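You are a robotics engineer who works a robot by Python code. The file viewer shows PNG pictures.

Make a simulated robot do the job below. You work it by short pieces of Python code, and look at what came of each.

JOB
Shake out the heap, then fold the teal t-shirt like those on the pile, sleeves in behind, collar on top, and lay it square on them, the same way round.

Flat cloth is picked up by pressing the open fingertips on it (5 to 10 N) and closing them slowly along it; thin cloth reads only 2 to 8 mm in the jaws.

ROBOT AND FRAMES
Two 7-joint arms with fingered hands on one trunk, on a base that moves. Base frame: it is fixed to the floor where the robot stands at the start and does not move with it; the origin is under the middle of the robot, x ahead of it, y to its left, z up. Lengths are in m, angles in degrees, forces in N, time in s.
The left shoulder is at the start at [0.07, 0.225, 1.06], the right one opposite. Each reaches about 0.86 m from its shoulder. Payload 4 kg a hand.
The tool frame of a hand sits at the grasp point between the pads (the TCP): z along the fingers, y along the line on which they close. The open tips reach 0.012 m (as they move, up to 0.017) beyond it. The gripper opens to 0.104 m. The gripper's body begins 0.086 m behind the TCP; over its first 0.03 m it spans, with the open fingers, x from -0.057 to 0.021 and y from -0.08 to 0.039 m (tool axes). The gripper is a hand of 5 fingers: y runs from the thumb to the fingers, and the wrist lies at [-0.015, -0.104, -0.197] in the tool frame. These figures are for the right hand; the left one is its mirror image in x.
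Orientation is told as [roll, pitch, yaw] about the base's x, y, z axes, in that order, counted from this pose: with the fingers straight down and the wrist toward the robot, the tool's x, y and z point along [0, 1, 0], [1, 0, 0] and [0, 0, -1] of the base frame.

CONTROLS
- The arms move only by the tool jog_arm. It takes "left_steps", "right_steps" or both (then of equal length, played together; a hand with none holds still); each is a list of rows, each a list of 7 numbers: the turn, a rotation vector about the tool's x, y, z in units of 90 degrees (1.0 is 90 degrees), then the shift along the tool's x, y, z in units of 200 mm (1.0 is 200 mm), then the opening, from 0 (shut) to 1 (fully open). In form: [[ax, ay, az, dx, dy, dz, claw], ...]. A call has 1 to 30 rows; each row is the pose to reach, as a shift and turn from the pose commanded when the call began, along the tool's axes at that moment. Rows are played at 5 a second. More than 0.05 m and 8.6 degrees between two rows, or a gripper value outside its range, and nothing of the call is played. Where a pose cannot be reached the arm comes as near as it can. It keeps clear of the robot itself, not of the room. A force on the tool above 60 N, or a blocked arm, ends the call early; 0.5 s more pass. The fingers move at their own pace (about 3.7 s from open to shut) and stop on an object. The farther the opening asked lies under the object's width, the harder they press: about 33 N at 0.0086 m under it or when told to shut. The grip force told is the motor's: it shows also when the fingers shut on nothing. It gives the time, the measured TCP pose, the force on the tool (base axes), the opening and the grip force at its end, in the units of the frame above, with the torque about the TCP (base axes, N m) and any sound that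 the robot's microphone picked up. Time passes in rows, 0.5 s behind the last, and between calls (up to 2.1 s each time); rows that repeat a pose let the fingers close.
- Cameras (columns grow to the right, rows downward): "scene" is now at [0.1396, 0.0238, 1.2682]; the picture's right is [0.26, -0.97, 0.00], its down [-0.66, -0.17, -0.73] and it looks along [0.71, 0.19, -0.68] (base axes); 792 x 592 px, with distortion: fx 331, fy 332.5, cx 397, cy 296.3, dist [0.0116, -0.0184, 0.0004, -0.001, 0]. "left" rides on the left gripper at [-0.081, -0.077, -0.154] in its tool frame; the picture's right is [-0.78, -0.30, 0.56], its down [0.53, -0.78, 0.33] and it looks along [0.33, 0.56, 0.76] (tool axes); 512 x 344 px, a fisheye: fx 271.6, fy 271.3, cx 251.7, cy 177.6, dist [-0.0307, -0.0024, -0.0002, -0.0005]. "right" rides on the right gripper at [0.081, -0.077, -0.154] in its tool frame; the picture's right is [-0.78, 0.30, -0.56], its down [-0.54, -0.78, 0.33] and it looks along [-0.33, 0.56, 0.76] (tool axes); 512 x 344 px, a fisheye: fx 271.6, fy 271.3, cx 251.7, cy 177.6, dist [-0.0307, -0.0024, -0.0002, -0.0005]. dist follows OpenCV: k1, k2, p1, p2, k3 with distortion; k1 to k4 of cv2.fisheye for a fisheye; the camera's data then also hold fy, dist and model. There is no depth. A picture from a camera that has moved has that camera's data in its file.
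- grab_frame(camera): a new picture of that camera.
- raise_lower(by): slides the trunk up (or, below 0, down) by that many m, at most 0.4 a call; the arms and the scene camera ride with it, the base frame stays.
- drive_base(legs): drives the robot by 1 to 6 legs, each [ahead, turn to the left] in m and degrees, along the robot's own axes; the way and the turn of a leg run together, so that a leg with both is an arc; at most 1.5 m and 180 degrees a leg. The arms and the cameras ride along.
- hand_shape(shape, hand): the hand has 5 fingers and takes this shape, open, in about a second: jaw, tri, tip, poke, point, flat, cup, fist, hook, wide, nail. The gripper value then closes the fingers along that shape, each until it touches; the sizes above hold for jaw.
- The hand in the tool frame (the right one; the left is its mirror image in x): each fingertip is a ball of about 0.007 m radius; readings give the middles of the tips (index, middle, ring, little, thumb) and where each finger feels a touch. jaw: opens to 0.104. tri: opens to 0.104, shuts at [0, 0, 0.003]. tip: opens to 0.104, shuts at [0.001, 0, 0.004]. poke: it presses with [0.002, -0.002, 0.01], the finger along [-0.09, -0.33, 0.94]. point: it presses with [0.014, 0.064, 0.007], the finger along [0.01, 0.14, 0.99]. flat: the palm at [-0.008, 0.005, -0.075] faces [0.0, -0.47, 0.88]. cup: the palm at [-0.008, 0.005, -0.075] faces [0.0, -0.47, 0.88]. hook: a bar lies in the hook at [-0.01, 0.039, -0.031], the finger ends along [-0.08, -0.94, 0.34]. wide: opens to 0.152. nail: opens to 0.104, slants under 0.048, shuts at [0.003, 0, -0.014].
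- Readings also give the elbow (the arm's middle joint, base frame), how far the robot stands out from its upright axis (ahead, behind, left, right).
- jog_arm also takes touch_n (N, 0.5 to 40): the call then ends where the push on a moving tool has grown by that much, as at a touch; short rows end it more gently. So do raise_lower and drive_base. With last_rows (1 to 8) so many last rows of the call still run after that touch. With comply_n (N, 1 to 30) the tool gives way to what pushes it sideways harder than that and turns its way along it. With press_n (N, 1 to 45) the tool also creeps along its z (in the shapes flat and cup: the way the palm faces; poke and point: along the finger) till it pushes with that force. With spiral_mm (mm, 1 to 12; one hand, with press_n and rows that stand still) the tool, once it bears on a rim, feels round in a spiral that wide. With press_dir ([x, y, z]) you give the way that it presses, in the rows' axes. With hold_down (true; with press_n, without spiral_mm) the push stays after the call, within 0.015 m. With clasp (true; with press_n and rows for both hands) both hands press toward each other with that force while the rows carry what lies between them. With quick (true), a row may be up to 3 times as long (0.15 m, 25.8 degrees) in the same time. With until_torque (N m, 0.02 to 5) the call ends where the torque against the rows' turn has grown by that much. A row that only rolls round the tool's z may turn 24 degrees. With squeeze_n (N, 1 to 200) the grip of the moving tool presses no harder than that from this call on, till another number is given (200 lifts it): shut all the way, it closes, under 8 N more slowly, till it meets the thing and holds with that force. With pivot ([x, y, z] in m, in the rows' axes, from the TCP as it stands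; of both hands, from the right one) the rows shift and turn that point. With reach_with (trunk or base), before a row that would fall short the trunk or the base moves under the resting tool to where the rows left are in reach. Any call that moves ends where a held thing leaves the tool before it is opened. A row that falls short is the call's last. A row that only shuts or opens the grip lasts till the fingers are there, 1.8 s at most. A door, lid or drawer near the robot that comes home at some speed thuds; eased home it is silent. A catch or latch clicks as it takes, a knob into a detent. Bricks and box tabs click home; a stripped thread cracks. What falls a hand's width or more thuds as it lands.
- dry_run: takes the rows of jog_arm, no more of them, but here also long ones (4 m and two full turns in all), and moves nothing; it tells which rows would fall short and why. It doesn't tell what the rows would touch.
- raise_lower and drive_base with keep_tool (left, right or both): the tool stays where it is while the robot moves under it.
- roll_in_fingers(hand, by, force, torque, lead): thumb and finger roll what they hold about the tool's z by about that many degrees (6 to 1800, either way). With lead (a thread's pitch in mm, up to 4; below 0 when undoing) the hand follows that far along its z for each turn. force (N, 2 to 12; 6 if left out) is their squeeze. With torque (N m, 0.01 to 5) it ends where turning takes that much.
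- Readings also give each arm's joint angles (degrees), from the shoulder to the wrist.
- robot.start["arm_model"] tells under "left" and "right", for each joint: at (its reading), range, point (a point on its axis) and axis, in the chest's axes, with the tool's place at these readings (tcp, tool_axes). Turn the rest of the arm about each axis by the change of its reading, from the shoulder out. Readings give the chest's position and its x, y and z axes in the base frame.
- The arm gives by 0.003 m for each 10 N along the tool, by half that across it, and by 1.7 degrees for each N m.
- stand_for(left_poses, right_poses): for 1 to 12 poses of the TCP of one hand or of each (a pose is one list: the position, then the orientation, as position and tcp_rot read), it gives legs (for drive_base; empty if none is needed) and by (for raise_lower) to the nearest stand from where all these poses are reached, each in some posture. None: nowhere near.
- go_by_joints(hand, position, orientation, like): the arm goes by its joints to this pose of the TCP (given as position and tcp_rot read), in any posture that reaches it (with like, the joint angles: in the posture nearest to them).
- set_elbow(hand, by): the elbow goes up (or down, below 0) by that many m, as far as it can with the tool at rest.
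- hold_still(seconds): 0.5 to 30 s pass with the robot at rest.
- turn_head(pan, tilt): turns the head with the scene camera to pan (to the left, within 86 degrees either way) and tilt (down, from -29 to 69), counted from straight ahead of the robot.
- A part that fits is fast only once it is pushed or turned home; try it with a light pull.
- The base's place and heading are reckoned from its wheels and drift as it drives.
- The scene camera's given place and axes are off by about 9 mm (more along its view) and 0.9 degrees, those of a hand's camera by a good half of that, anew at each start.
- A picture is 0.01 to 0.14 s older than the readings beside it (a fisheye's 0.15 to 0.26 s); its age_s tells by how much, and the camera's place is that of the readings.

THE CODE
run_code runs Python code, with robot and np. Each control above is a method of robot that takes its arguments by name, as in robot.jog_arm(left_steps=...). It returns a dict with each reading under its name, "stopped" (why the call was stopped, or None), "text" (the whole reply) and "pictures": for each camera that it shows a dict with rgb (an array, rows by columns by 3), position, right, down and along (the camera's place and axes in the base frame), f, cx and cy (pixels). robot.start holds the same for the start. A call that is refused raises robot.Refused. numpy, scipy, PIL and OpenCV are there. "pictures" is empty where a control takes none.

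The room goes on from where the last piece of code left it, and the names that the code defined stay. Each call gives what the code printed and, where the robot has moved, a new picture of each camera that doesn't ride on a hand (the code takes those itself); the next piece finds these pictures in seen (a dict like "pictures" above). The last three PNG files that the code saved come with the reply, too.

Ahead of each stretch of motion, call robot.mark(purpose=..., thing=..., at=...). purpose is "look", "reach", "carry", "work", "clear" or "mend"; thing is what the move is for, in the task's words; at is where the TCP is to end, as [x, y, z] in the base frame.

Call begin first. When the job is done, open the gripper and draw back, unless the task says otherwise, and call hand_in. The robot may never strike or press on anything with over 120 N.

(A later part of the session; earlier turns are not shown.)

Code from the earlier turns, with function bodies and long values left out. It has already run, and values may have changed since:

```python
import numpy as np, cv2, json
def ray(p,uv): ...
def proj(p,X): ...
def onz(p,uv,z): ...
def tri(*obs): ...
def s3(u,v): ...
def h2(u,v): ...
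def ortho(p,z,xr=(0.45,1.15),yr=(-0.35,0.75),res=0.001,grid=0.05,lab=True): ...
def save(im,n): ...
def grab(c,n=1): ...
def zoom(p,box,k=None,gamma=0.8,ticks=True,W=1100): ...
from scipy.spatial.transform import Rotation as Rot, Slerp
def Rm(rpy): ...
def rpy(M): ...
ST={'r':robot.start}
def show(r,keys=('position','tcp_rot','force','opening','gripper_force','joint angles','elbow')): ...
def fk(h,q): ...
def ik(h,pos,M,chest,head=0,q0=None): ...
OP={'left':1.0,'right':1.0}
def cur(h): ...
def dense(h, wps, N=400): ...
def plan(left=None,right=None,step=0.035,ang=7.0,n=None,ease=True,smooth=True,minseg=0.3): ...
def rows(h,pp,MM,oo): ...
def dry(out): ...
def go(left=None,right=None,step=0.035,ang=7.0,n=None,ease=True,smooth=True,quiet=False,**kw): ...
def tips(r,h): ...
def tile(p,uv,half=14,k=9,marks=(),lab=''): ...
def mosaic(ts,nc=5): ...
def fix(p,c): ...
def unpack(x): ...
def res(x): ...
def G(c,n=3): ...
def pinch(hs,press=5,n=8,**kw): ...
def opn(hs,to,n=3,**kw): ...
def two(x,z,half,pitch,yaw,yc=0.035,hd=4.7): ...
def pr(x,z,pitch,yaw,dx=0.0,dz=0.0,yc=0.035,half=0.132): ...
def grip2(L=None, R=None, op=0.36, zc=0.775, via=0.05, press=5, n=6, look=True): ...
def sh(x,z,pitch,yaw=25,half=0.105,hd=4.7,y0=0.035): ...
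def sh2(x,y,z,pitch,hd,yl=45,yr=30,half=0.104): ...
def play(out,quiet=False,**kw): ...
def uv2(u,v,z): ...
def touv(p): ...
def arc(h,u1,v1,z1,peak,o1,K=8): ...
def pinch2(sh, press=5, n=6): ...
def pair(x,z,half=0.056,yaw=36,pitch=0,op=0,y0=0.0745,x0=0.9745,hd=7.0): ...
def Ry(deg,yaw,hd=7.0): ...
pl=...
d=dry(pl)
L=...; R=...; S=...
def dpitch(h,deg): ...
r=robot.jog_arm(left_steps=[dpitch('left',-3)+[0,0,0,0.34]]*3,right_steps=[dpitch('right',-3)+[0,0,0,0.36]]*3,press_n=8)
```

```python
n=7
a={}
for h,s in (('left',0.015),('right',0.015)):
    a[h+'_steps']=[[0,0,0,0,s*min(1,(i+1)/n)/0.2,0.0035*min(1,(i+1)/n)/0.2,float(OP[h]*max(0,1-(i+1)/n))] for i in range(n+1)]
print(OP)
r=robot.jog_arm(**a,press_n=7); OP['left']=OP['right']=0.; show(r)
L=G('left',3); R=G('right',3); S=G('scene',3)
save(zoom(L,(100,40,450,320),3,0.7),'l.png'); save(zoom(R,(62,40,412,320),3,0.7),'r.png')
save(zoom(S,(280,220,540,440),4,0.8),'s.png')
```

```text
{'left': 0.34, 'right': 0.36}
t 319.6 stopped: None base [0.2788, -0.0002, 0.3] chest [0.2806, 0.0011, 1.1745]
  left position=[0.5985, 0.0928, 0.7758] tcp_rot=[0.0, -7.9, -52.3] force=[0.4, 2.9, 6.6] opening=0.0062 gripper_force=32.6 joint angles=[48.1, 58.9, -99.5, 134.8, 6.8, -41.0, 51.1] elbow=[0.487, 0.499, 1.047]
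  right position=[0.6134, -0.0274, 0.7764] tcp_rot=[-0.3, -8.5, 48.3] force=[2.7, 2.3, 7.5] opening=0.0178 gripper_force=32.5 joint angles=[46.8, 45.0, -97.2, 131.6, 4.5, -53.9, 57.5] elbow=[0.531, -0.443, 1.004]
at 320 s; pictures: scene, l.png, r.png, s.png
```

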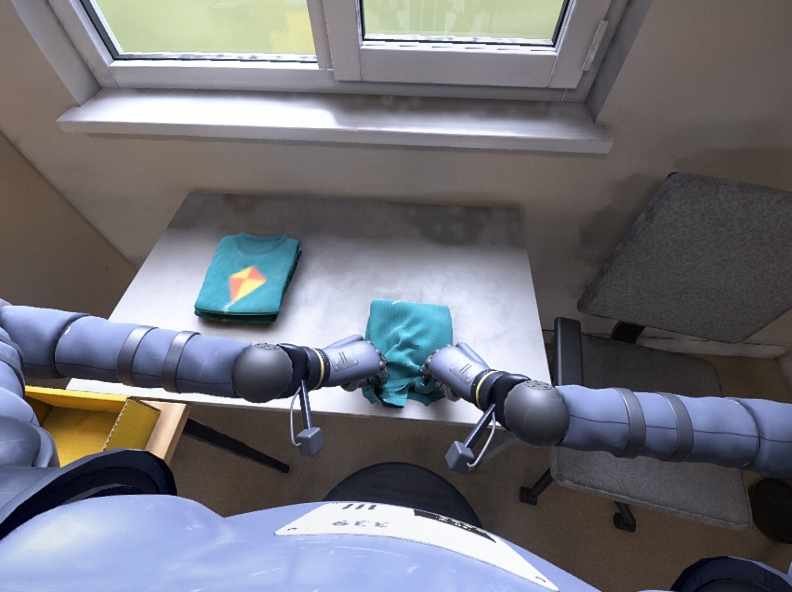

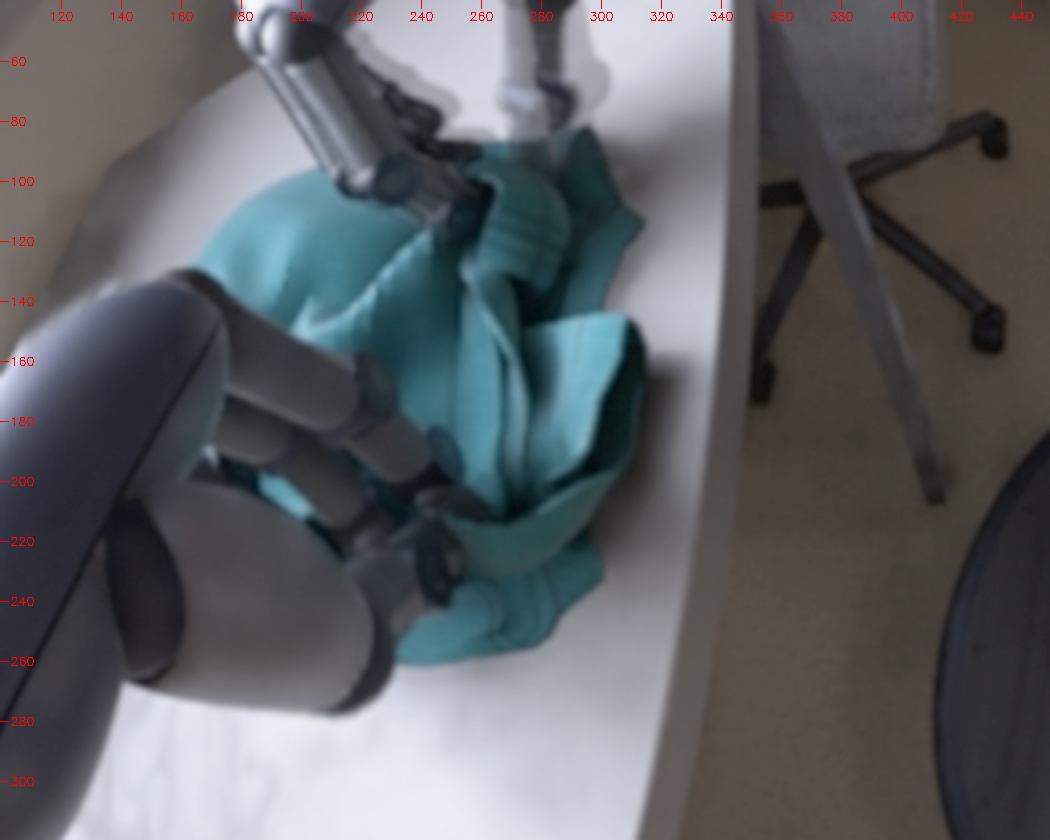

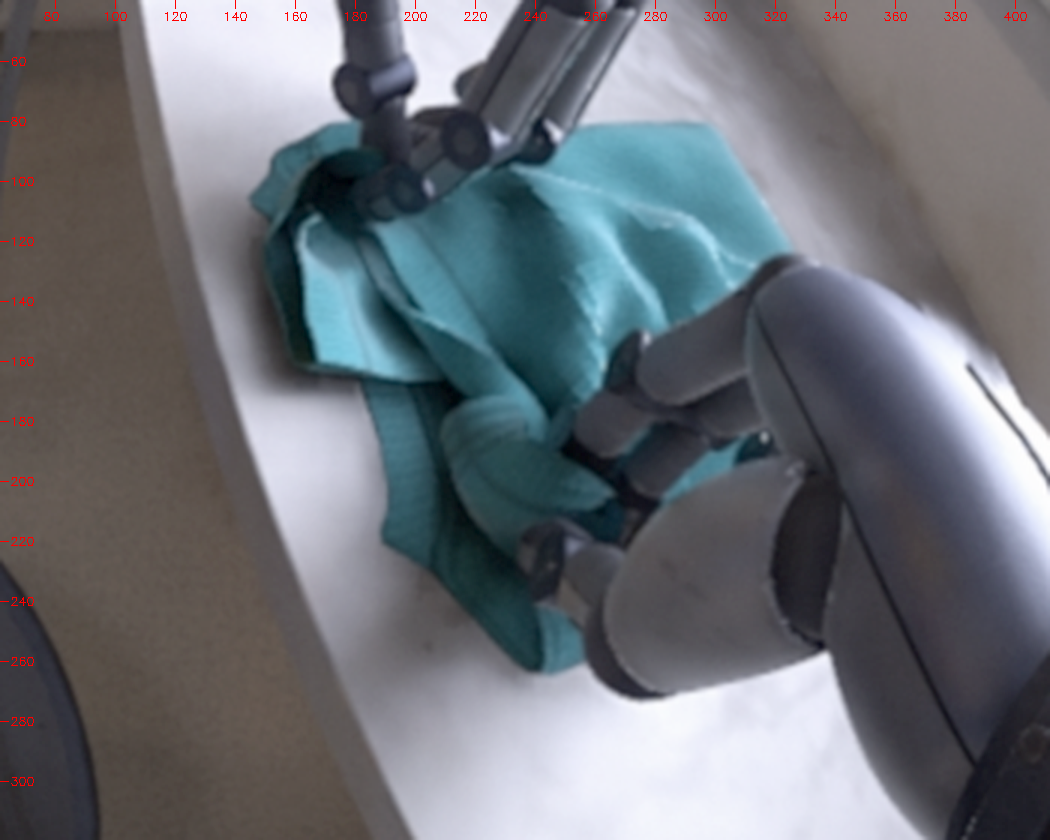

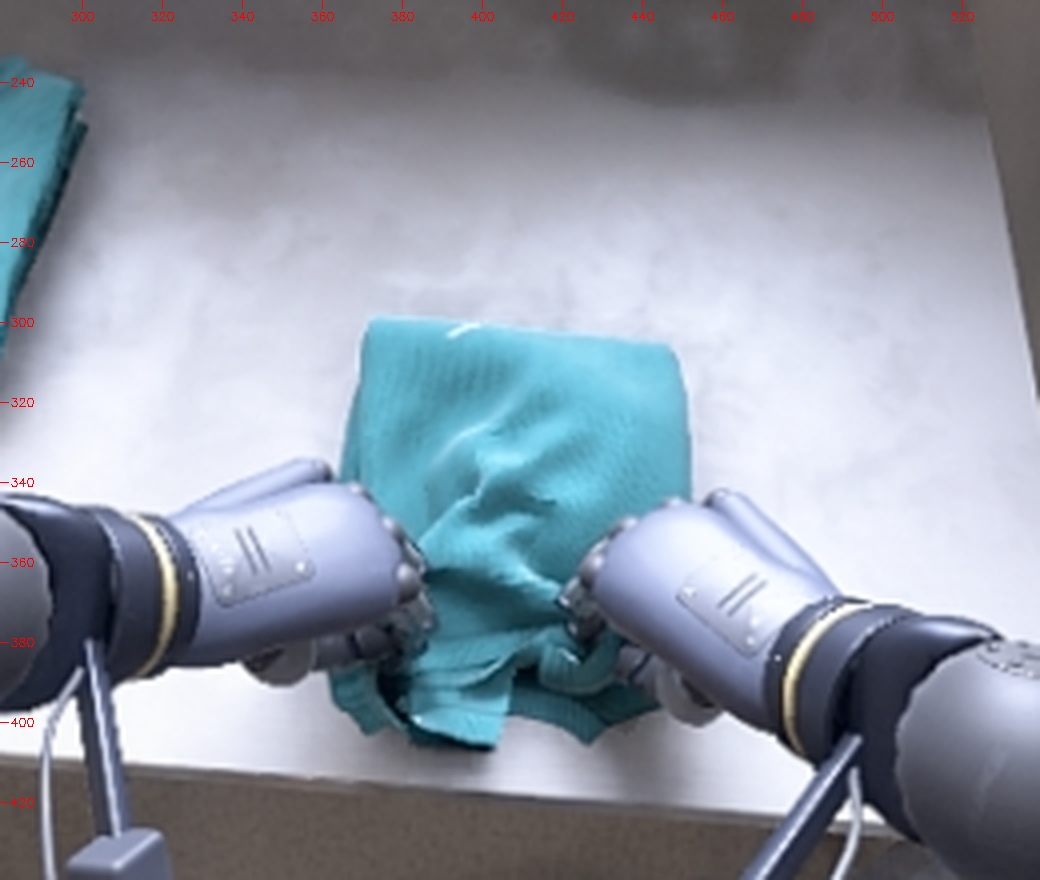

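```python
robot.mark(purpose='carry',thing='folded teal t-shirt',at=[0.76,0.11,0.98])
pl=plan(left=[((0.603,0.094,0.80),(0,-6,-50),0),((0.620,0.097,0.83),(0,-2,-47),0)],
        right=[((0.618,-0.027,0.80),(0,-6,49),0),((0.635,-0.026,0.83),(0,-2,50),0)],step=0.015)
d=dry(pl)
if 'every row' in d['text']:
    r=play(pl)
    L=G('left',3); R=G('right',3); S=G('scene',3)
    save(zoom(L,(100,40,450,320),3,0.7),'l.png'); save(zoom(R,(62,40,412,320),3,0.7),'r.png')
    save(zoom(S,(280,220,540,440),4,0.8),'s.png')
```

```text
dry 5 rows: every row is in reach
left fingertips at the last pose, as now bent (base frame): [[0.623, 0.083, 0.823], [0.631, 0.102, 0.825], [0.644, 0.113, 0.825], [0.655, 0.122, 0.838], [0.624, 0.093, 0.829]]
right fingertips at the last pose, as now bent (base frame): [[0.638, -0.014, 0.823], [0.647, -0.028, 0.823], [0.661, -0.04, 0.826], [0.674, -0.048, 0.838], [0.633, -0.027, 0.827]]
t 322.1 stopped: None base [0.2787, -0.0002, 0.3] chest [0.2812, 0.0007, 1.1745]
  left position=[0.6204, 0.0977, 0.8265] tcp_rot=[-0.1, -1.9, -46.8] force=[0.3, -0.8, -1.1] opening=0.002 gripper_force=32.6 joint angles=[58.3, 57.2, -95.7, 139.6, 25.1, -54.3, 49.7] elbow=[0.515, 0.493, 1.07]
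  right position=[0.635, -0.0265, 0.8263] tcp_rot=[0.3, -1.5, 49.9] force=[1.2, 1.3, -0.1] opening=0.0 gripper_force=32.7 joint angles=[59.4, 42.3, -94.0, 133.2, 28.0, -60.7, 50.7] elbow=[0.573, -0.431, 1.042]
at 323 s; pictures: scene, l.png, r.png, s.png
```

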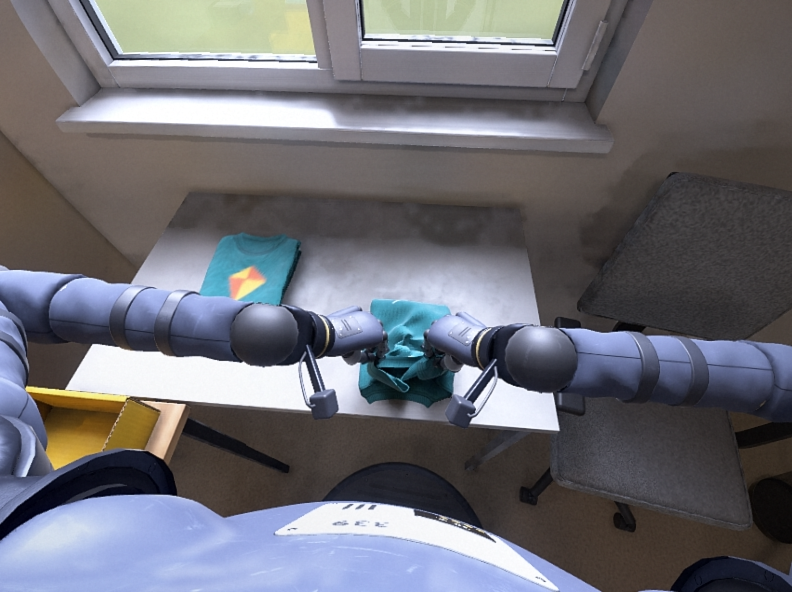

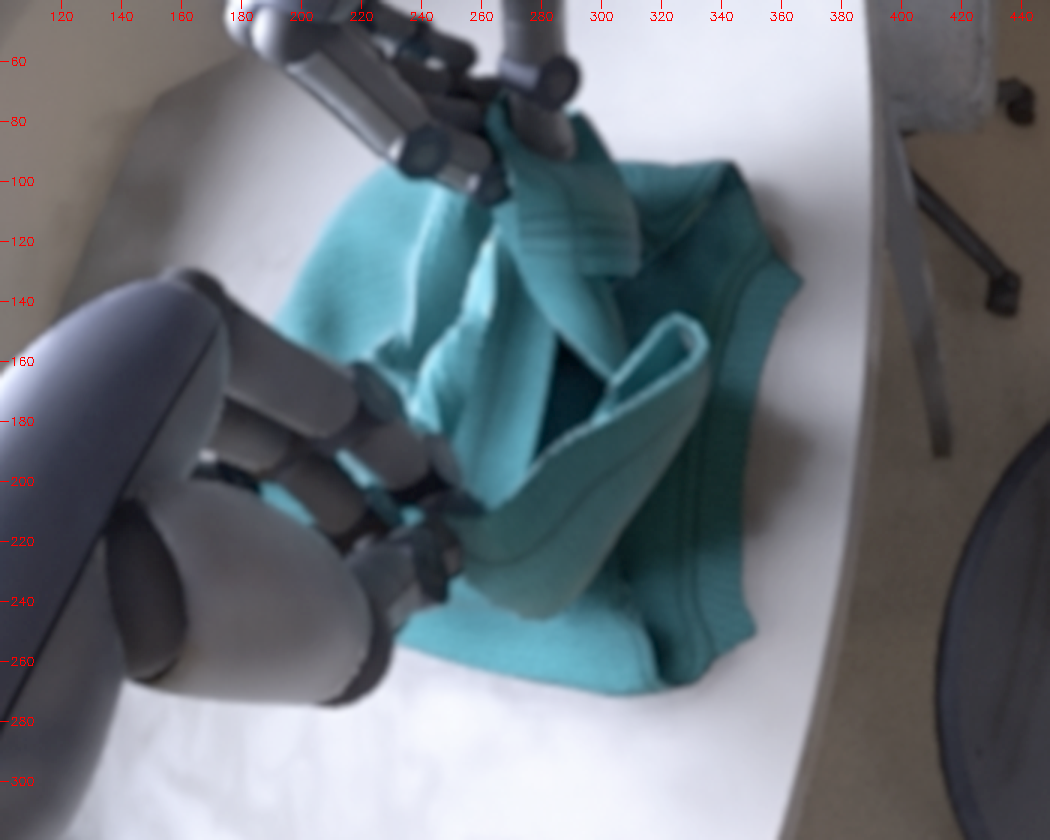

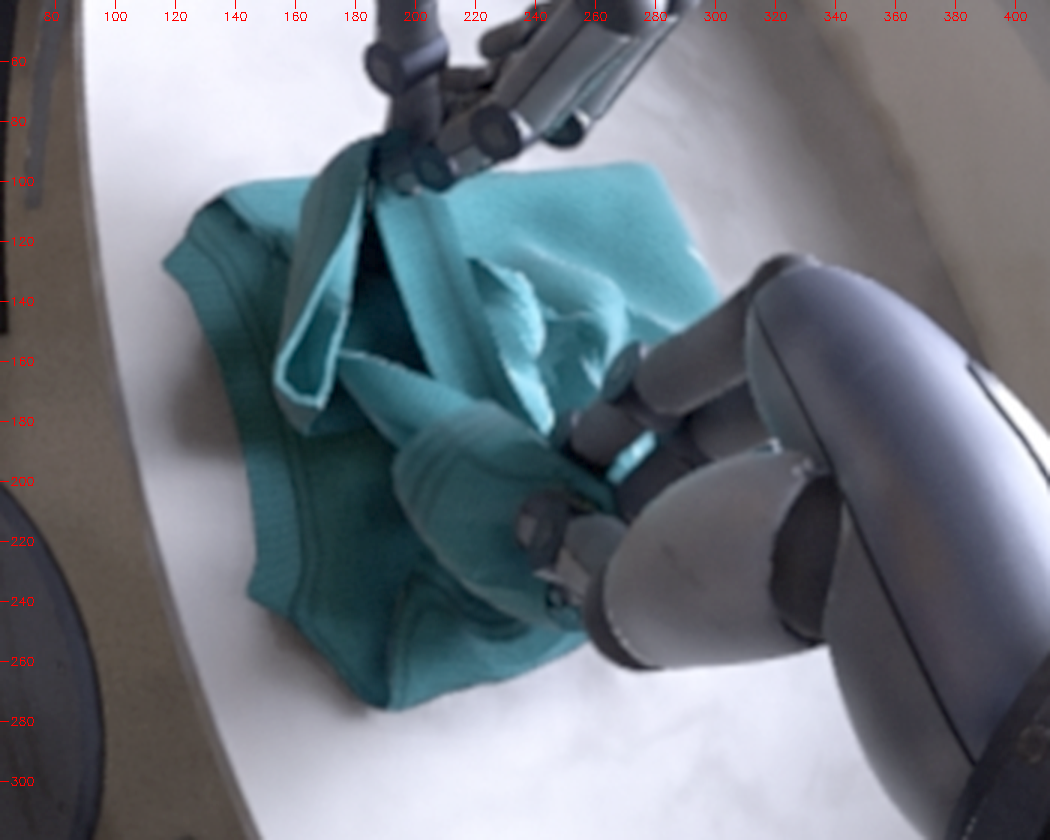

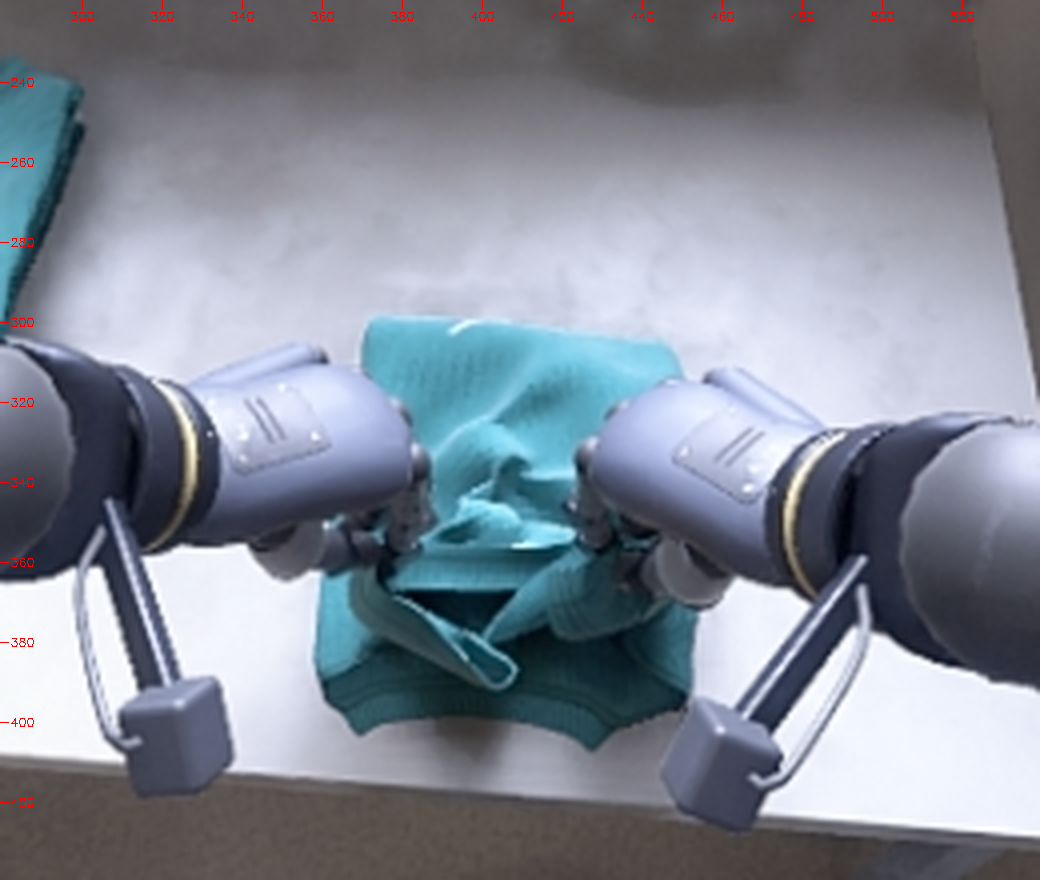

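```python
print('tipR',tri((L,(367,133.5)),(R,(144.5,237)),(S,(428.5,407))))
print('tipL',tri((L,(351.5,251)),(R,(116,127)),(S,(369.5,403))))
print('shR',tri((L,(344,94)),(R,(190,276)),(S,(453,394))))
print('shL',tri((L,(318,269)),(R,(135,105)),(S,(361,389))))
for uv in ((300,411.5),(360,415),(420,420),(480,425.5)): print('edge',np.round(onz(S,uv,0.762),3))
for uv in ((387,60),(384,160),(372,270)): print('edgeL',np.round(onz(L,uv,0.762),3))
for uv in ((92,80),(103,170),(130,270)): print('edgeR',np.round(onz(R,uv,0.762),3))
r=ST['r']
for bx in (0.28,0.212):
  for cz in (1.175,1.10):
    for pitch in (-90,-75,-60):
      for yaw in (20,30):
        ch=np.array([bx,0,cz])
        a=ik('left',(0.53,0.098,0.773),Rm((0,pitch,5-yaw)),ch,0,np.array([0,20,-20,90,0,0,0.]))
        b=ik('right',(0.54,-0.025,0.773),Rm((0,pitch,5+yaw)),ch,0,np.array([0,20,-20,90,0,0,0.]))
        print(bx,cz,pitch,yaw,a,b)
```

```text
tipR (array([ 0.578 , -0.0158,  0.7616]), array([0.0007, 0.0013, 0.0013]))
tipL (array([0.5671, 0.0888, 0.7613]), array([0.0005, 0.0008, 0.0009]))
shR (array([ 0.6069, -0.0563,  0.7674]), array([0.001 , 0.0015, 0.0014]))
shL (array([0.5871, 0.1093, 0.7681]), array([0.0015, 0.0013, 0.0016]))
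edge [0.533 0.206 0.762]
edge [0.544 0.1   0.762]
edge [ 0.554 -0.005  0.762]
edge [ 0.562 -0.108  0.762]
edgeL [ 0.568 -0.107  0.762]
edgeL [0.558 0.009 0.762]
edgeL [0.546 0.1   0.762]
edgeR [0.542 0.145 0.762]
edgeR [0.55  0.047 0.762]
edgeR [ 0.558 -0.039  0.762]
0.28 1.175 -90 20 (array([-37.,   9., -23.,  82.,   3.,  83., -11.]), np.float64(0.0), np.float64(0.0), array([0.169, 0.271, 0.902])) (array([-31.,   9., -31.,  80.,  -0.,  79., -11.]), np.float64(0.0), np.float64(0.0), array([ 0.197, -0.265,  0.885]))
0.28 1.175 -90 30 (array([-34.,  16., -26.,  83.,   2.,  82.,  -5.]), np.float64(0.0), np.float64(0.0), array([0.184, 0.306, 0.901])) (array([-28.,  15., -34.,  81.,  -1.,  77.,  -4.]), np.float64(0.0), np.float64(0.0), array([ 0.216, -0.298,  0.882]))
0.28 1.175 -75 20 (array([-46.,  12., -22.,  97.,   5.,  63., -13.]), np.float64(0.0), np.float64(0.0), array([0.129, 0.284, 0.936])) (array([-40.,  12., -29.,  95.,   1.,  57., -12.]), np.float64(0.0), np.float64(0.0), array([ 0.156, -0.282,  0.914]))
0.28 1.175 -75 30 (array([-43.,  20., -25.,  97.,   5.,  62.,  -8.]), np.float64(0.0), np.float64(0.0), array([0.15 , 0.331, 0.934])) (array([-35.,  19., -32.,  96.,  -0.,  55.,  -5.]), np.float64(0.0), np.float64(0.0), array([ 0.181, -0.324,  0.909]))
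0.28 1.175 -60 20 (array([-53.,  14., -22., 110.,  12.,  42., -19.]), np.float64(0.0), np.float64(0.0), array([0.104, 0.299, 0.966])) (array([-47.,  12., -28., 109.,   2.,  35., -14.]), np.float64(0.0), np.float64(0.0), array([ 0.126, -0.286,  0.94 ]))
0.28 1.175 -60 30 (array([-50.,  22., -22., 111.,   8.,  40., -10.]), np.float64(0.0), np.float64(0.0), array([0.124, 0.343, 0.964])) (array([-42.,  21., -30., 110.,   0.,  33.,  -6.]), np.float64(0.0), np.float64(0.0), array([ 0.155, -0.336,  0.932]))
0.28 1.1 -90 20 (array([-45.,  13., -23., 102.,   3.,  73., -13.]), np.float64(0.0), np.float64(0.0), array([0.132, 0.289, 0.859])) (array([-38.,  13., -32., 100.,  -0.,  67., -13.]), np.float64(0.0), np.float64(0.0), array([ 0.164, -0.288,  0.834]))
0.28 1.1 -90 30 (array([-43.,  20., -24., 102.,   3.,  71.,  -7.]), np.float64(0.0), np.float64(0.0), array([0.15 , 0.329, 0.858])) (array([-34.,  20., -34., 101.,  -0.,  65.,  -6.]), np.float64(0.0), np.float64(0.0), array([ 0.187, -0.325,  0.83 ]))
0.28 1.1 -75 20 (array([-52.,  19., -26., 114.,  13.,  55., -22.]), np.float64(0.0), np.float64(0.0), array([0.113, 0.323, 0.891])) (array([-46.,  14., -30., 113.,   0.,  47., -14.]), np.float64(0.0), np.float64(0.0), array([ 0.128, -0.296,  0.865]))
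0.28 1.1 -75 30 (array([-49.,  27., -26., 115.,  11.,  53., -15.]), np.float64(0.0), np.float64(0.0), array([0.135, 0.366, 0.892])) (array([-42.,  23., -31., 114.,   0.,  44.,  -6.]), np.float64(0.0), np.float64(0.0), array([ 0.157, -0.343,  0.859]))
0.28 1.1 -60 20 (array([-61.,  16., -21., 126.,  14.,  34., -24.]), np.float64(0.0), np.float64(0.0), array([0.081, 0.308, 0.927])) (array([-51.,  17., -32., 125.,  14.,  26., -27.]), np.float64(0.0), np.float64(0.0), array([ 0.114, -0.314,  0.886]))
0.28 1.1 -60 30 (array([-53.,  34., -28., 127.,  30.,  35., -32.]), np.float64(0.0), np.float64(0.0), array([0.136, 0.401, 0.92 ])) (array([-48.,  23., -29., 126.,  -0.,  22.,  -7.]), np.float64(0.0), np.float64(0.0), array([ 0.134, -0.347,  0.881]))
0.212 1.175 -90 20 (array([-29.,   8., -21.,  81.,   4.,  77.,  -8.]), np.float64(0.0), np.float64(0.0), array([0.138, 0.263, 0.88 ])) (array([-23.,   7., -29.,  78.,   1.,  73.,  -7.]), np.float64(0.0), np.float64(0.0), array([ 0.169, -0.257,  0.866]))
0.212 1.175 -90 30 (array([-27.,  14., -24.,  81.,   3.,  76.,  -2.]), np.float64(0.0), np.float64(0.0), array([0.154, 0.299, 0.879])) (array([-20.,  13., -33.,  78.,  -0.,  72.,   0.]), np.float64(0.0), np.float64(0.0), array([ 0.189, -0.289,  0.864]))
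0.212 1.175 -75 20 (array([-38.,  10., -20.,  96.,   6.,  55., -10.]), np.float64(0.0), np.float64(0.0), array([0.097, 0.277, 0.906])) (array([-31.,  10., -28.,  94.,   1.,  51.,  -8.]), np.float64(0.0), np.float64(0.0), array([ 0.127, -0.273,  0.887]))
0.212 1.175 -75 30 (array([-35.,  18., -22.,  97.,   4.,  54.,  -2.]), np.float64(0.0), np.float64(0.0), array([0.115, 0.319, 0.905])) (array([-27.,  18., -31.,  94.,   1.,  50.,  -1.]), np.float64(0.0), np.float64(0.0), array([ 0.154, -0.317,  0.884]))
0.212 1.175 -60 20 (array([-45.,   9., -17., 110.,   6.,  33., -11.]), np.float64(0.0), np.float64(0.0), array([0.065, 0.272, 0.93 ])) (array([-38.,  10., -25., 108.,   0.,  27.,  -8.]), np.float64(0.0), np.float64(0.0), array([ 0.097, -0.274,  0.905]))
0.212 1.175 -60 30 (array([-41.,  20., -20., 111.,   6.,  31.,  -4.]), np.float64(0.0), np.float64(0.0), array([0.091, 0.332, 0.927])) (array([-32.,  21., -30., 108.,   1.,  26.,  -1.]), np.float64(0.0), np.float64(0.0), array([ 0.132, -0.332,  0.9  ]))
0.212 1.1 -90 20 (array([-37.,  10., -21., 101.,   4.,  65., -10.]), np.float64(0.0), np.float64(0.0), array([0.102, 0.278, 0.828])) (array([-30.,  11., -29.,  98.,   1.,  60.,  -9.]), np.float64(0.0), np.float64(0.0), array([ 0.136, -0.276,  0.808]))
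0.212 1.1 -90 30 (array([-34.,  18., -22., 101.,   4.,  64.,  -3.]), np.float64(0.0), np.float64(0.0), array([0.121, 0.319, 0.827])) (array([-25.,  17., -32.,  98.,   1.,  59.,  -1.]), np.float64(0.0), np.float64(0.0), array([ 0.161, -0.314,  0.805]))
0.212 1.1 -75 20 (array([-45.,  10., -18., 114.,   4.,  44., -10.]), np.float64(0.0), np.float64(0.0), array([0.065, 0.278, 0.856])) (array([-37.,  12., -27., 111.,   1.,  39.,  -9.]), np.float64(0.0), np.float64(0.0), array([ 0.101, -0.283,  0.83 ]))
0.212 1.1 -75 30 (array([-42.,  20., -19., 114.,   4.,  43.,  -3.]), np.float64(0.0), np.float64(0.0), array([0.088, 0.332, 0.854])) (array([-32.,  21., -30., 112.,   2.,  38.,  -1.]), np.float64(0.0), np.float64(0.0), array([ 0.133, -0.334,  0.826]))
0.212 1.1 -60 20 (array([-51.,  10., -17., 126.,   6.,  22., -13.]), np.float64(0.0), np.float64(0.0), array([0.042, 0.275, 0.878])) (array([-42.,  10., -26., 124.,  -2.,  16.,  -8.]), np.float64(0.0), np.float64(0.0), array([ 0.076, -0.275,  0.846]))
0.212 1.1 -60 30 (array([-47.,  21., -17., 127.,   6.,  21.,  -4.]), np.float64(0.0), np.float64(0.0), array([0.069, 0.338, 0.874])) (array([-36.,  22., -28., 124.,   1.,  14.,  -1.]), np.float64(0.0), np.float64(0.0), array([ 0.117, -0.342,  0.838]))
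at 323 s; pictures: none, as the robot has not moved
```

```python
robot.mark(purpose='mend',thing='slide the folded teal t-shirt so that its collar end stands over the table edge',at=[0.55,0.096,0.78])
go(left=[((0.618,0.096,0.795),(0,-2,-47),0)],right=[((0.631,-0.027,0.795),(0,-2,50),0)],quiet=True,step=0.02)
r=go(left=[((0.618,0.096,0.768),None,0)],right=[((0.631,-0.027,0.768),None,0)],step=0.006,ease=False,touch_n=5,quiet=True); show(r)
r=robot.jog_arm(left_steps=[[0,0,0,0,0,0,0]]*3,right_steps=[[0,0,0,0,0,0,0]]*3,press_n=5); show(r)
S0=G('scene',3)
save(zoom(S0,(280,220,540,440),4,0.8),'s.png')
```

```text
t 326.0 stopped: stopped in row 4 (right hand): the force on the tool changed by as much as was asked; the commanded pose now lies on the row's line, as far along as the tool got base [0.2787, -0.0002, 0.3] chest [0.2808, 0.0006, 1.1743]
  left position=[0.6178, 0.0955, 0.7815] tcp_rot=[-0.1, -2.0, -46.8] force=[-0.3, -0.7, -0.1] opening=0.0018 gripper_force=32.9 joint angles=[53.0, 55.2, -98.4, 134.1, 16.9, -50.3, 51.7] elbow=[0.512, 0.486, 1.049]
  right position=[0.6318, -0.0269, 0.7834] tcp_rot=[0.0, -2.1, 50.0] force=[0.7, -1.1, 1.8] opening=0.0 gripper_force=32.1 joint angles=[54.3, 41.9, -96.7, 128.8, 20.2, -56.4, 51.5] elbow=[0.561, -0.429, 1.021]
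t 326.9 stopped: None base [0.2787, -0.0002, 0.3] chest [0.2805, 0.0007, 1.1745]
  left position=[0.6179, 0.0951, 0.7795] tcp_rot=[-0.1, -2.2, -46.9] force=[0.2, -0.5, 4.5] opening=0.0018 gripper_force=32.7 joint angles=[52.6, 55.1, -98.3, 133.8, 16.4, -50.0, 51.7] elbow=[0.511, 0.486, 1.048]
  right position=[0.6321, -0.0267, 0.7825] tcp_rot=[-0.1, -2.1, 50.0] force=[0.5, -1.4, 3.6] opening=0.0 gripper_force=33.2 joint angles=[54.2, 41.8, -96.7, 128.6, 20.0, -56.3, 51.5] elbow=[0.561, -0.429, 1.021]
at 327 s; pictures: scene, s.png
```

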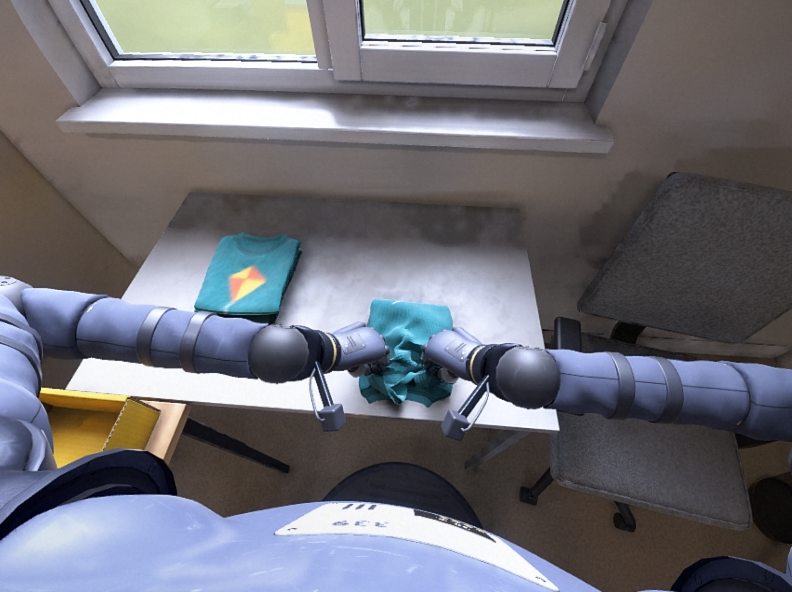

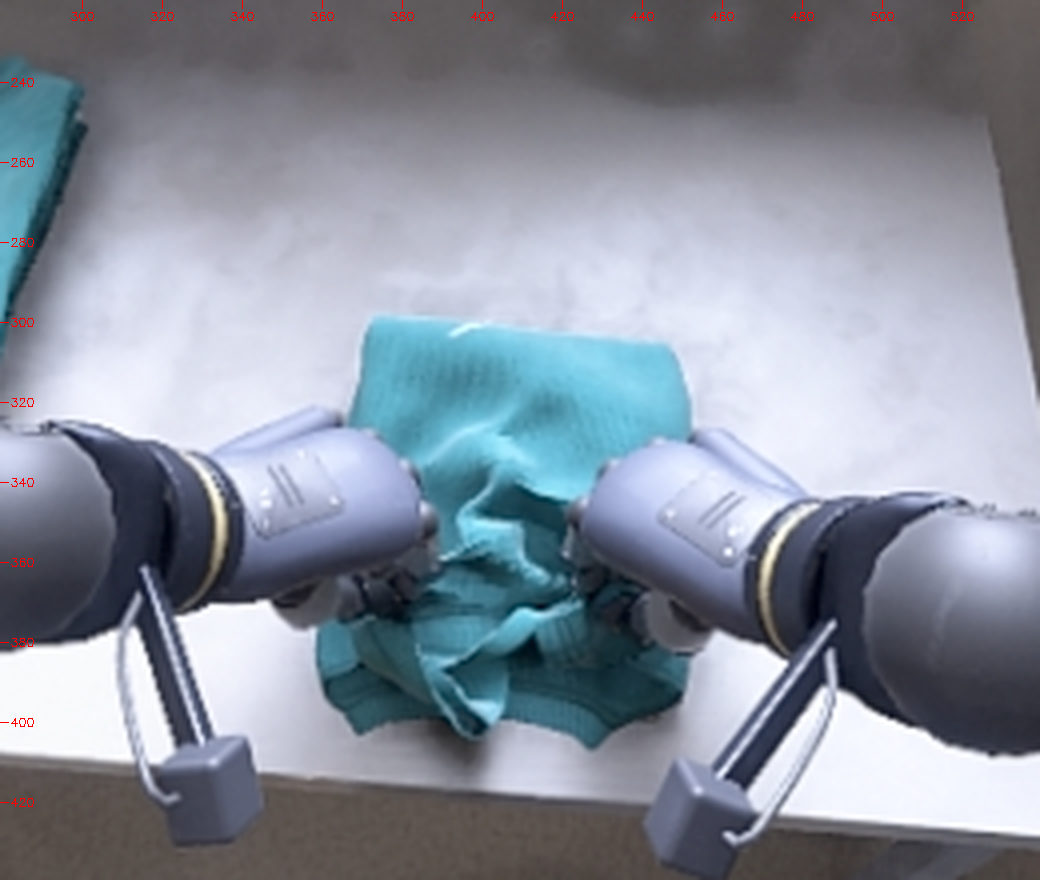

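```python
r=robot.drive_base(legs=[[-0.065,0]]); show(r)
L=G('left',3); R=G('right',3); S=G('scene',3)
save(zoom(L,(100,40,450,320),3,0.7),'l.png'); save(zoom(R,(62,40,412,320),3,0.7),'r.png')
save(zoom(S,(280,220,540,440),4,0.8),'s.png')
```

```text
t 328.2 stopped: None base [0.2148, -0.0, -0.2] chest [0.2139, 0.0003, 1.1743]
  left position=[0.5526, 0.0939, 0.7795] tcp_rot=[0.0, -2.3, -47.0] force=[2.1, -2.3, 3.3] opening=0.0018 gripper_force=33.0 joint angles=[52.5, 55.1, -98.3, 133.6, 16.3, -49.8, 51.8] elbow=[0.447, 0.485, 1.047]
  right position=[0.565, -0.0275, 0.7815] tcp_rot=[-0.1, -2.1, 49.9] force=[1.7, 0.0, 2.0] opening=0.0 gripper_force=33.1 joint angles=[54.0, 41.7, -96.8, 128.6, 19.8, -56.3, 51.5] elbow=[0.495, -0.429, 1.02]
at 328 s; pictures: scene, l.png, r.png, s.png
```

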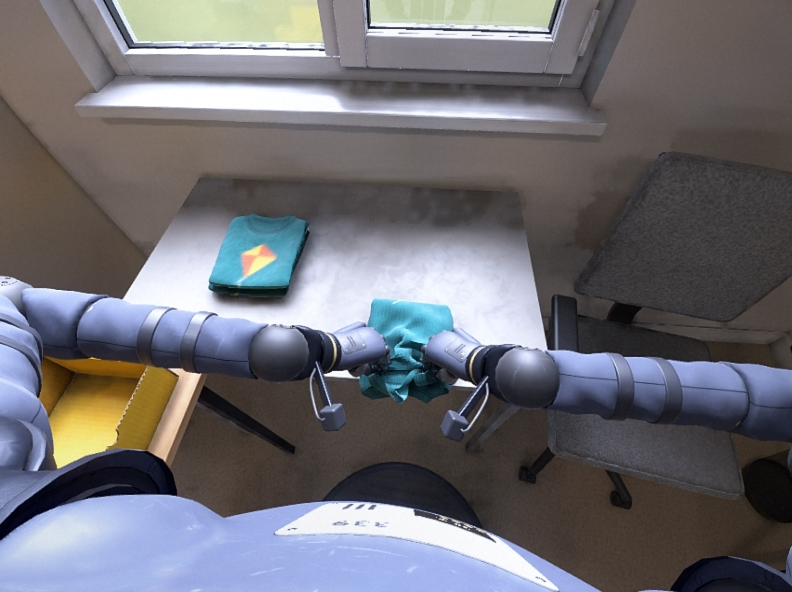

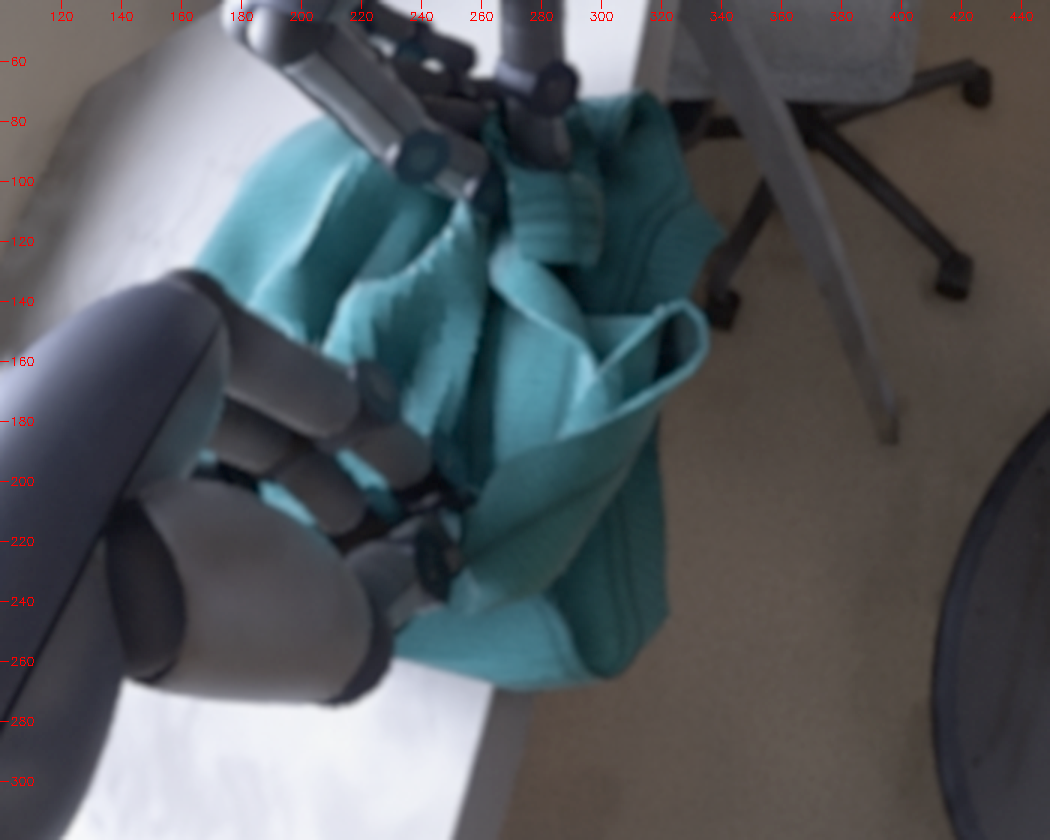

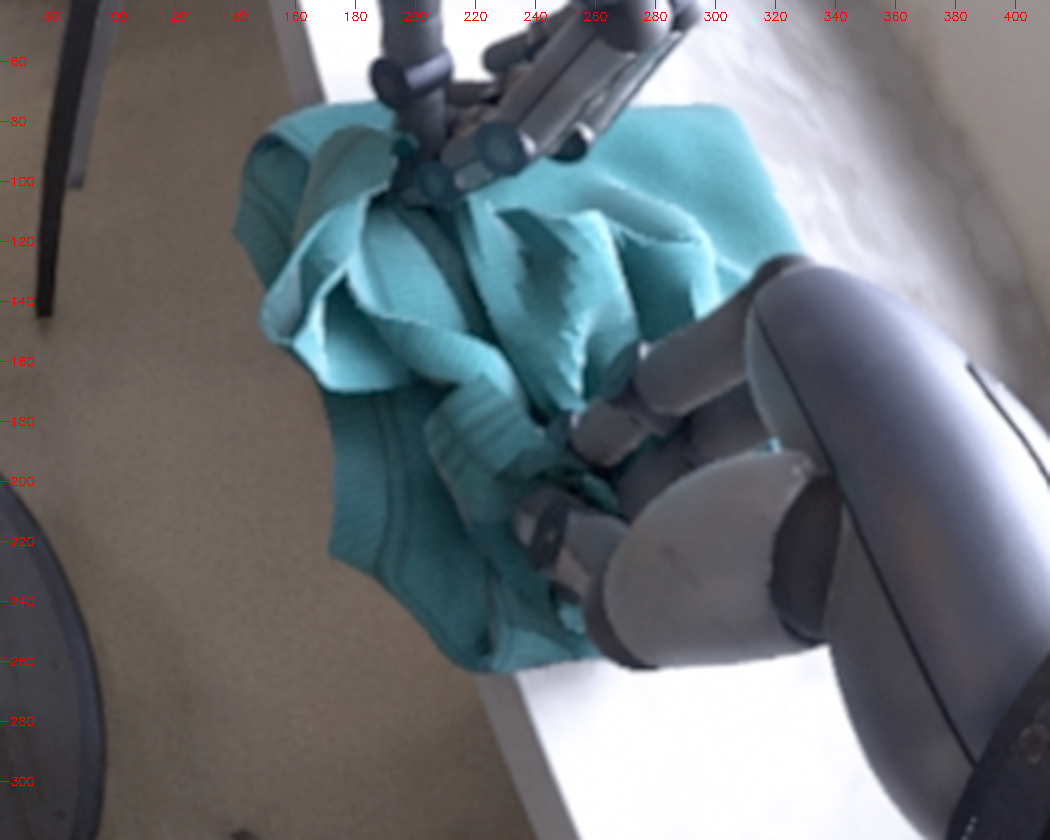

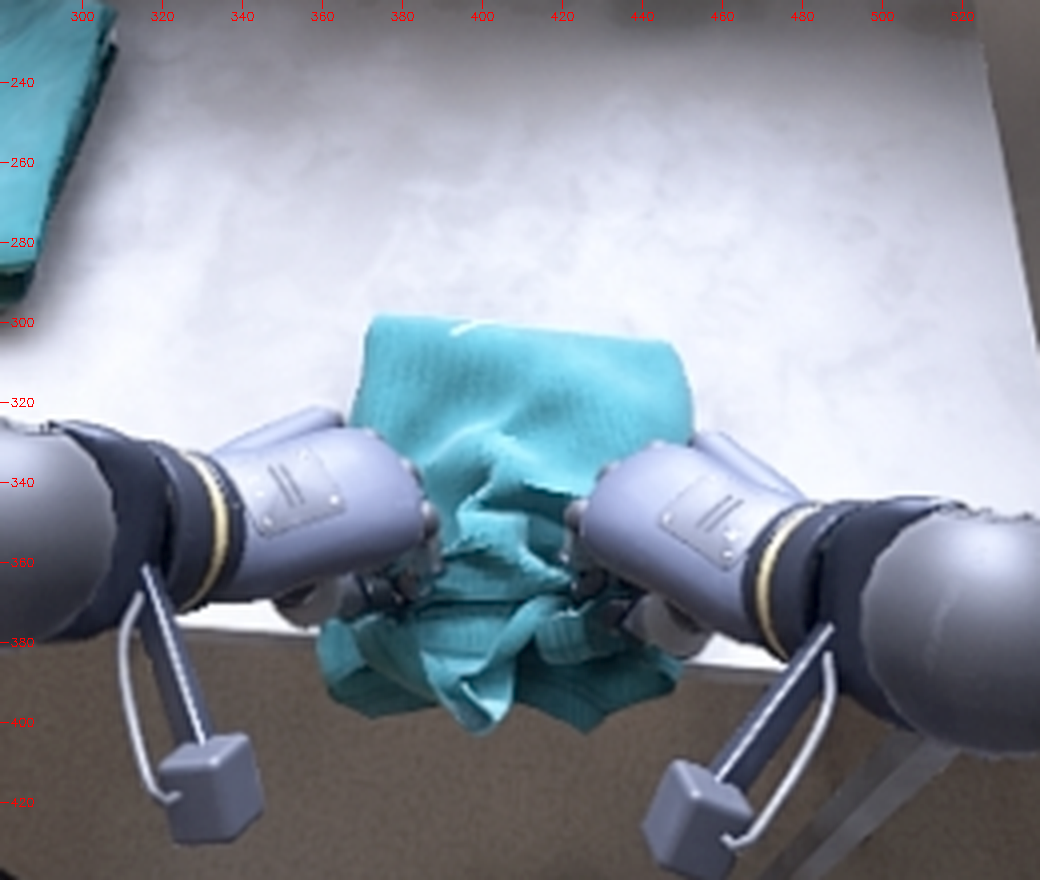

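```python
print('tipR',tri((L,(341,117)),(R,(172,223)),(S,(425.5,402.5))))
print('tipL',tri((L,(322,243)),(R,(139.5,117)),(S,(373,399))))
print('shR',tri((L,(316,70)),(R,(223,263)),(S,(449,391))))
print('shL',tri((L,(303,265)),(R,(148,87)),(S,(362,392))))
for uv in ((320,377),(352,378.5),(455,384.5),(470,385.5)): print('edge',np.round(onz(S,uv,0.762),3))
for uv in ((264,268),(252,318)): print('edgeL',np.round(onz(L,uv,0.762),3))
for uv in ((234,264),(254,318),(171,72)): print('edgeR',np.round(onz(R,uv,0.762),3))
for uv in ((147,367),(115,447),(50,359)): print('box',np.round(onz(S,uv,0.85),3))
save(zoom(S,(0,300,260,520),4,0.7),'s.png')
pl=plan(left=[((0.531,0.092,0.784),(0,-2,-47),0),((0.515,0.100,0.786),(0,-5,-47),0.2),((0.487,0.108,0.786),(0,-18,-42),0.4),((0.470,0.112,0.782),(0,-45,-32),0.55)],step=0.012)
d=dry(pl)
```

```text
tipR (array([ 0.5228, -0.0128,  0.7521]), array([0.0004, 0.0007, 0.0007]))
tipL (array([0.5172, 0.0858, 0.7367]), array([0.0008, 0.0007, 0.0002]))
shR (array([ 0.5455, -0.0504,  0.7703]), array([0.0015, 0.0006, 0.001 ]))
shL (array([0.5209, 0.1059, 0.754 ]), array([0.0015, 0.0008, 0.0007]))
edge [0.534 0.189 0.762]
edge [0.541 0.129 0.762]
edge [ 0.561 -0.062  0.762]
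edge [ 0.564 -0.089  0.762]
edgeL [0.544 0.116 0.762]
edgeL [0.539 0.154 0.762]
edgeR [ 0.558 -0.054  0.762]
edgeR [ 0.561 -0.1    0.762]
edgeR [0.543 0.12  0.762]
box [0.475 0.446 0.85 ]
box [0.357 0.423 0.85 ]
box [0.459 0.618 0.85 ]
dry 13 rows: every row is in reach
left fingertips at the last pose, as now bent (base frame): [[0.477, 0.099, 0.786], [0.479, 0.12, 0.783], [0.489, 0.134, 0.783], [0.489, 0.15, 0.793], [0.473, 0.11, 0.787]]
at 328 s; pictures: scene, s.png
```

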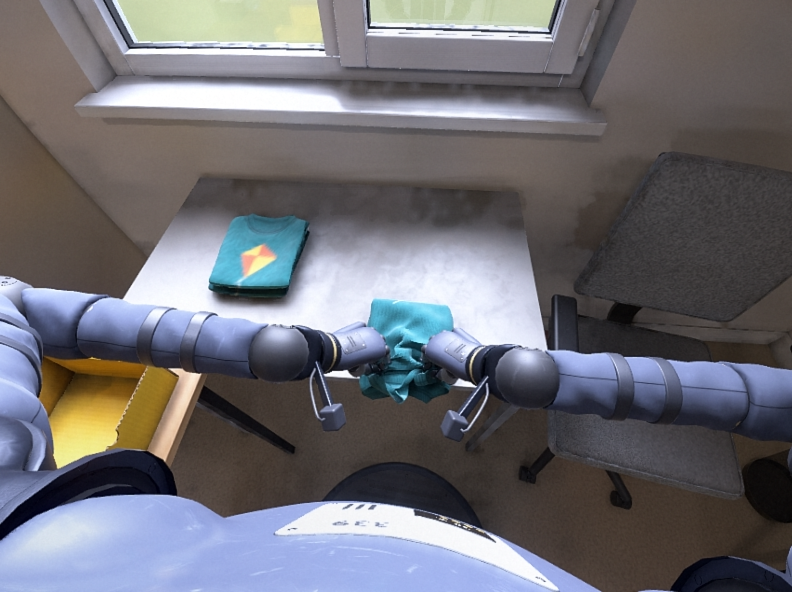

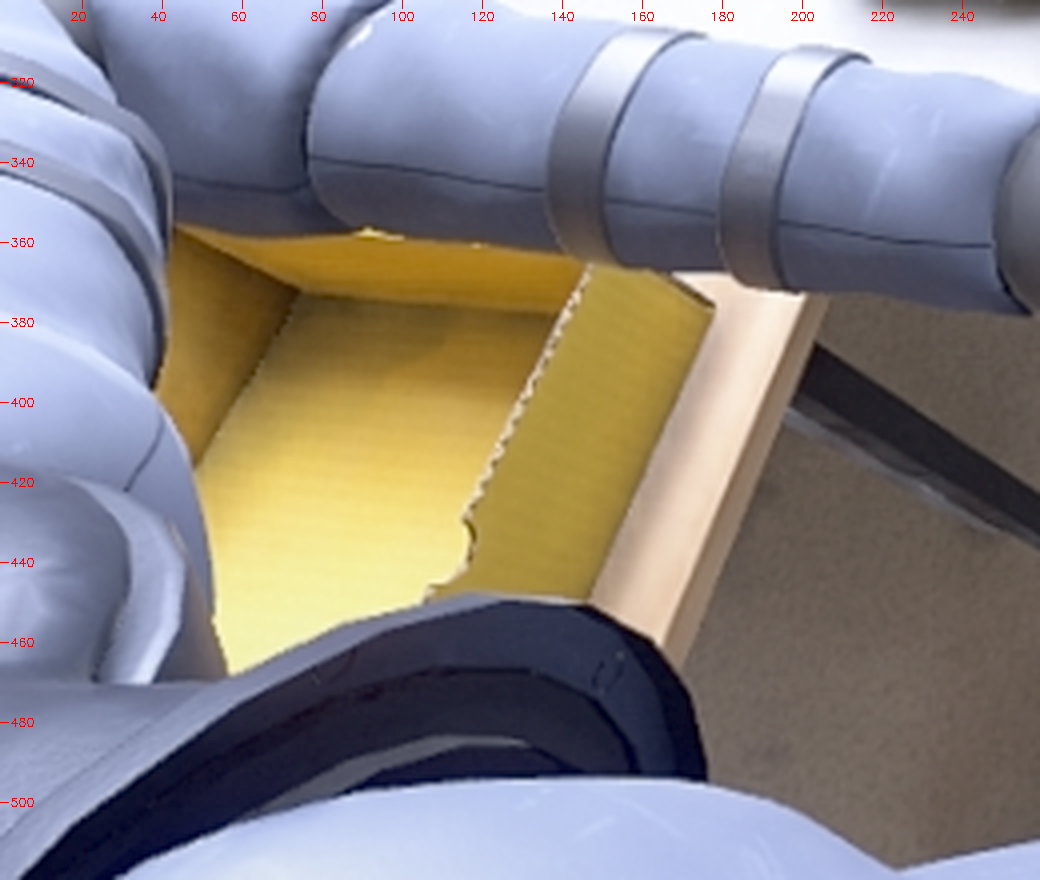

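```python
robot.mark(purpose='reach',thing='left shoulder and hem of the folded teal t-shirt, from the table edge',at=[0.532,0.095,0.772])
r=play(pl)
print(r['right_force'])
L=G('left',3); R=G('right',3); S=G('scene',3)
save(zoom(L,(0,0,512,344),2,0.7),'l.png'); save(zoom(R,(62,40,412,320),3,0.7),'r.png')
save(zoom(S,(280,220,540,440),4,0.8),'s.png')
```

```text
t 331.4 stopped: None base [0.2148, -0.0, -0.2] chest [0.2156, 0.0005, 1.1738]
  left position=[0.471, 0.1119, 0.7817] tcp_rot=[-0.2, -45.1, -31.8] force=[1.5, -0.5, -0.3] opening=0.056 gripper_force=0.0 joint angles=[6.4, 61.8, -94.9, 125.9, -94.3, -59.0, 115.8] elbow=[0.303, 0.507, 1.001]
  right position=[0.5661, -0.0273, 0.7814] tcp_rot=[0.0, -2.0, 49.9] force=[0.2, 0.1, 2.2] opening=0.0 gripper_force=33.4 joint angles=[54.1, 41.7, -96.7, 128.7, 20.1, -56.5, 51.5] elbow=[0.495, -0.429, 1.02]
[0.2, 0.1, 2.2]
at 331 s; pictures: scene, l.png, r.png, s.png
```

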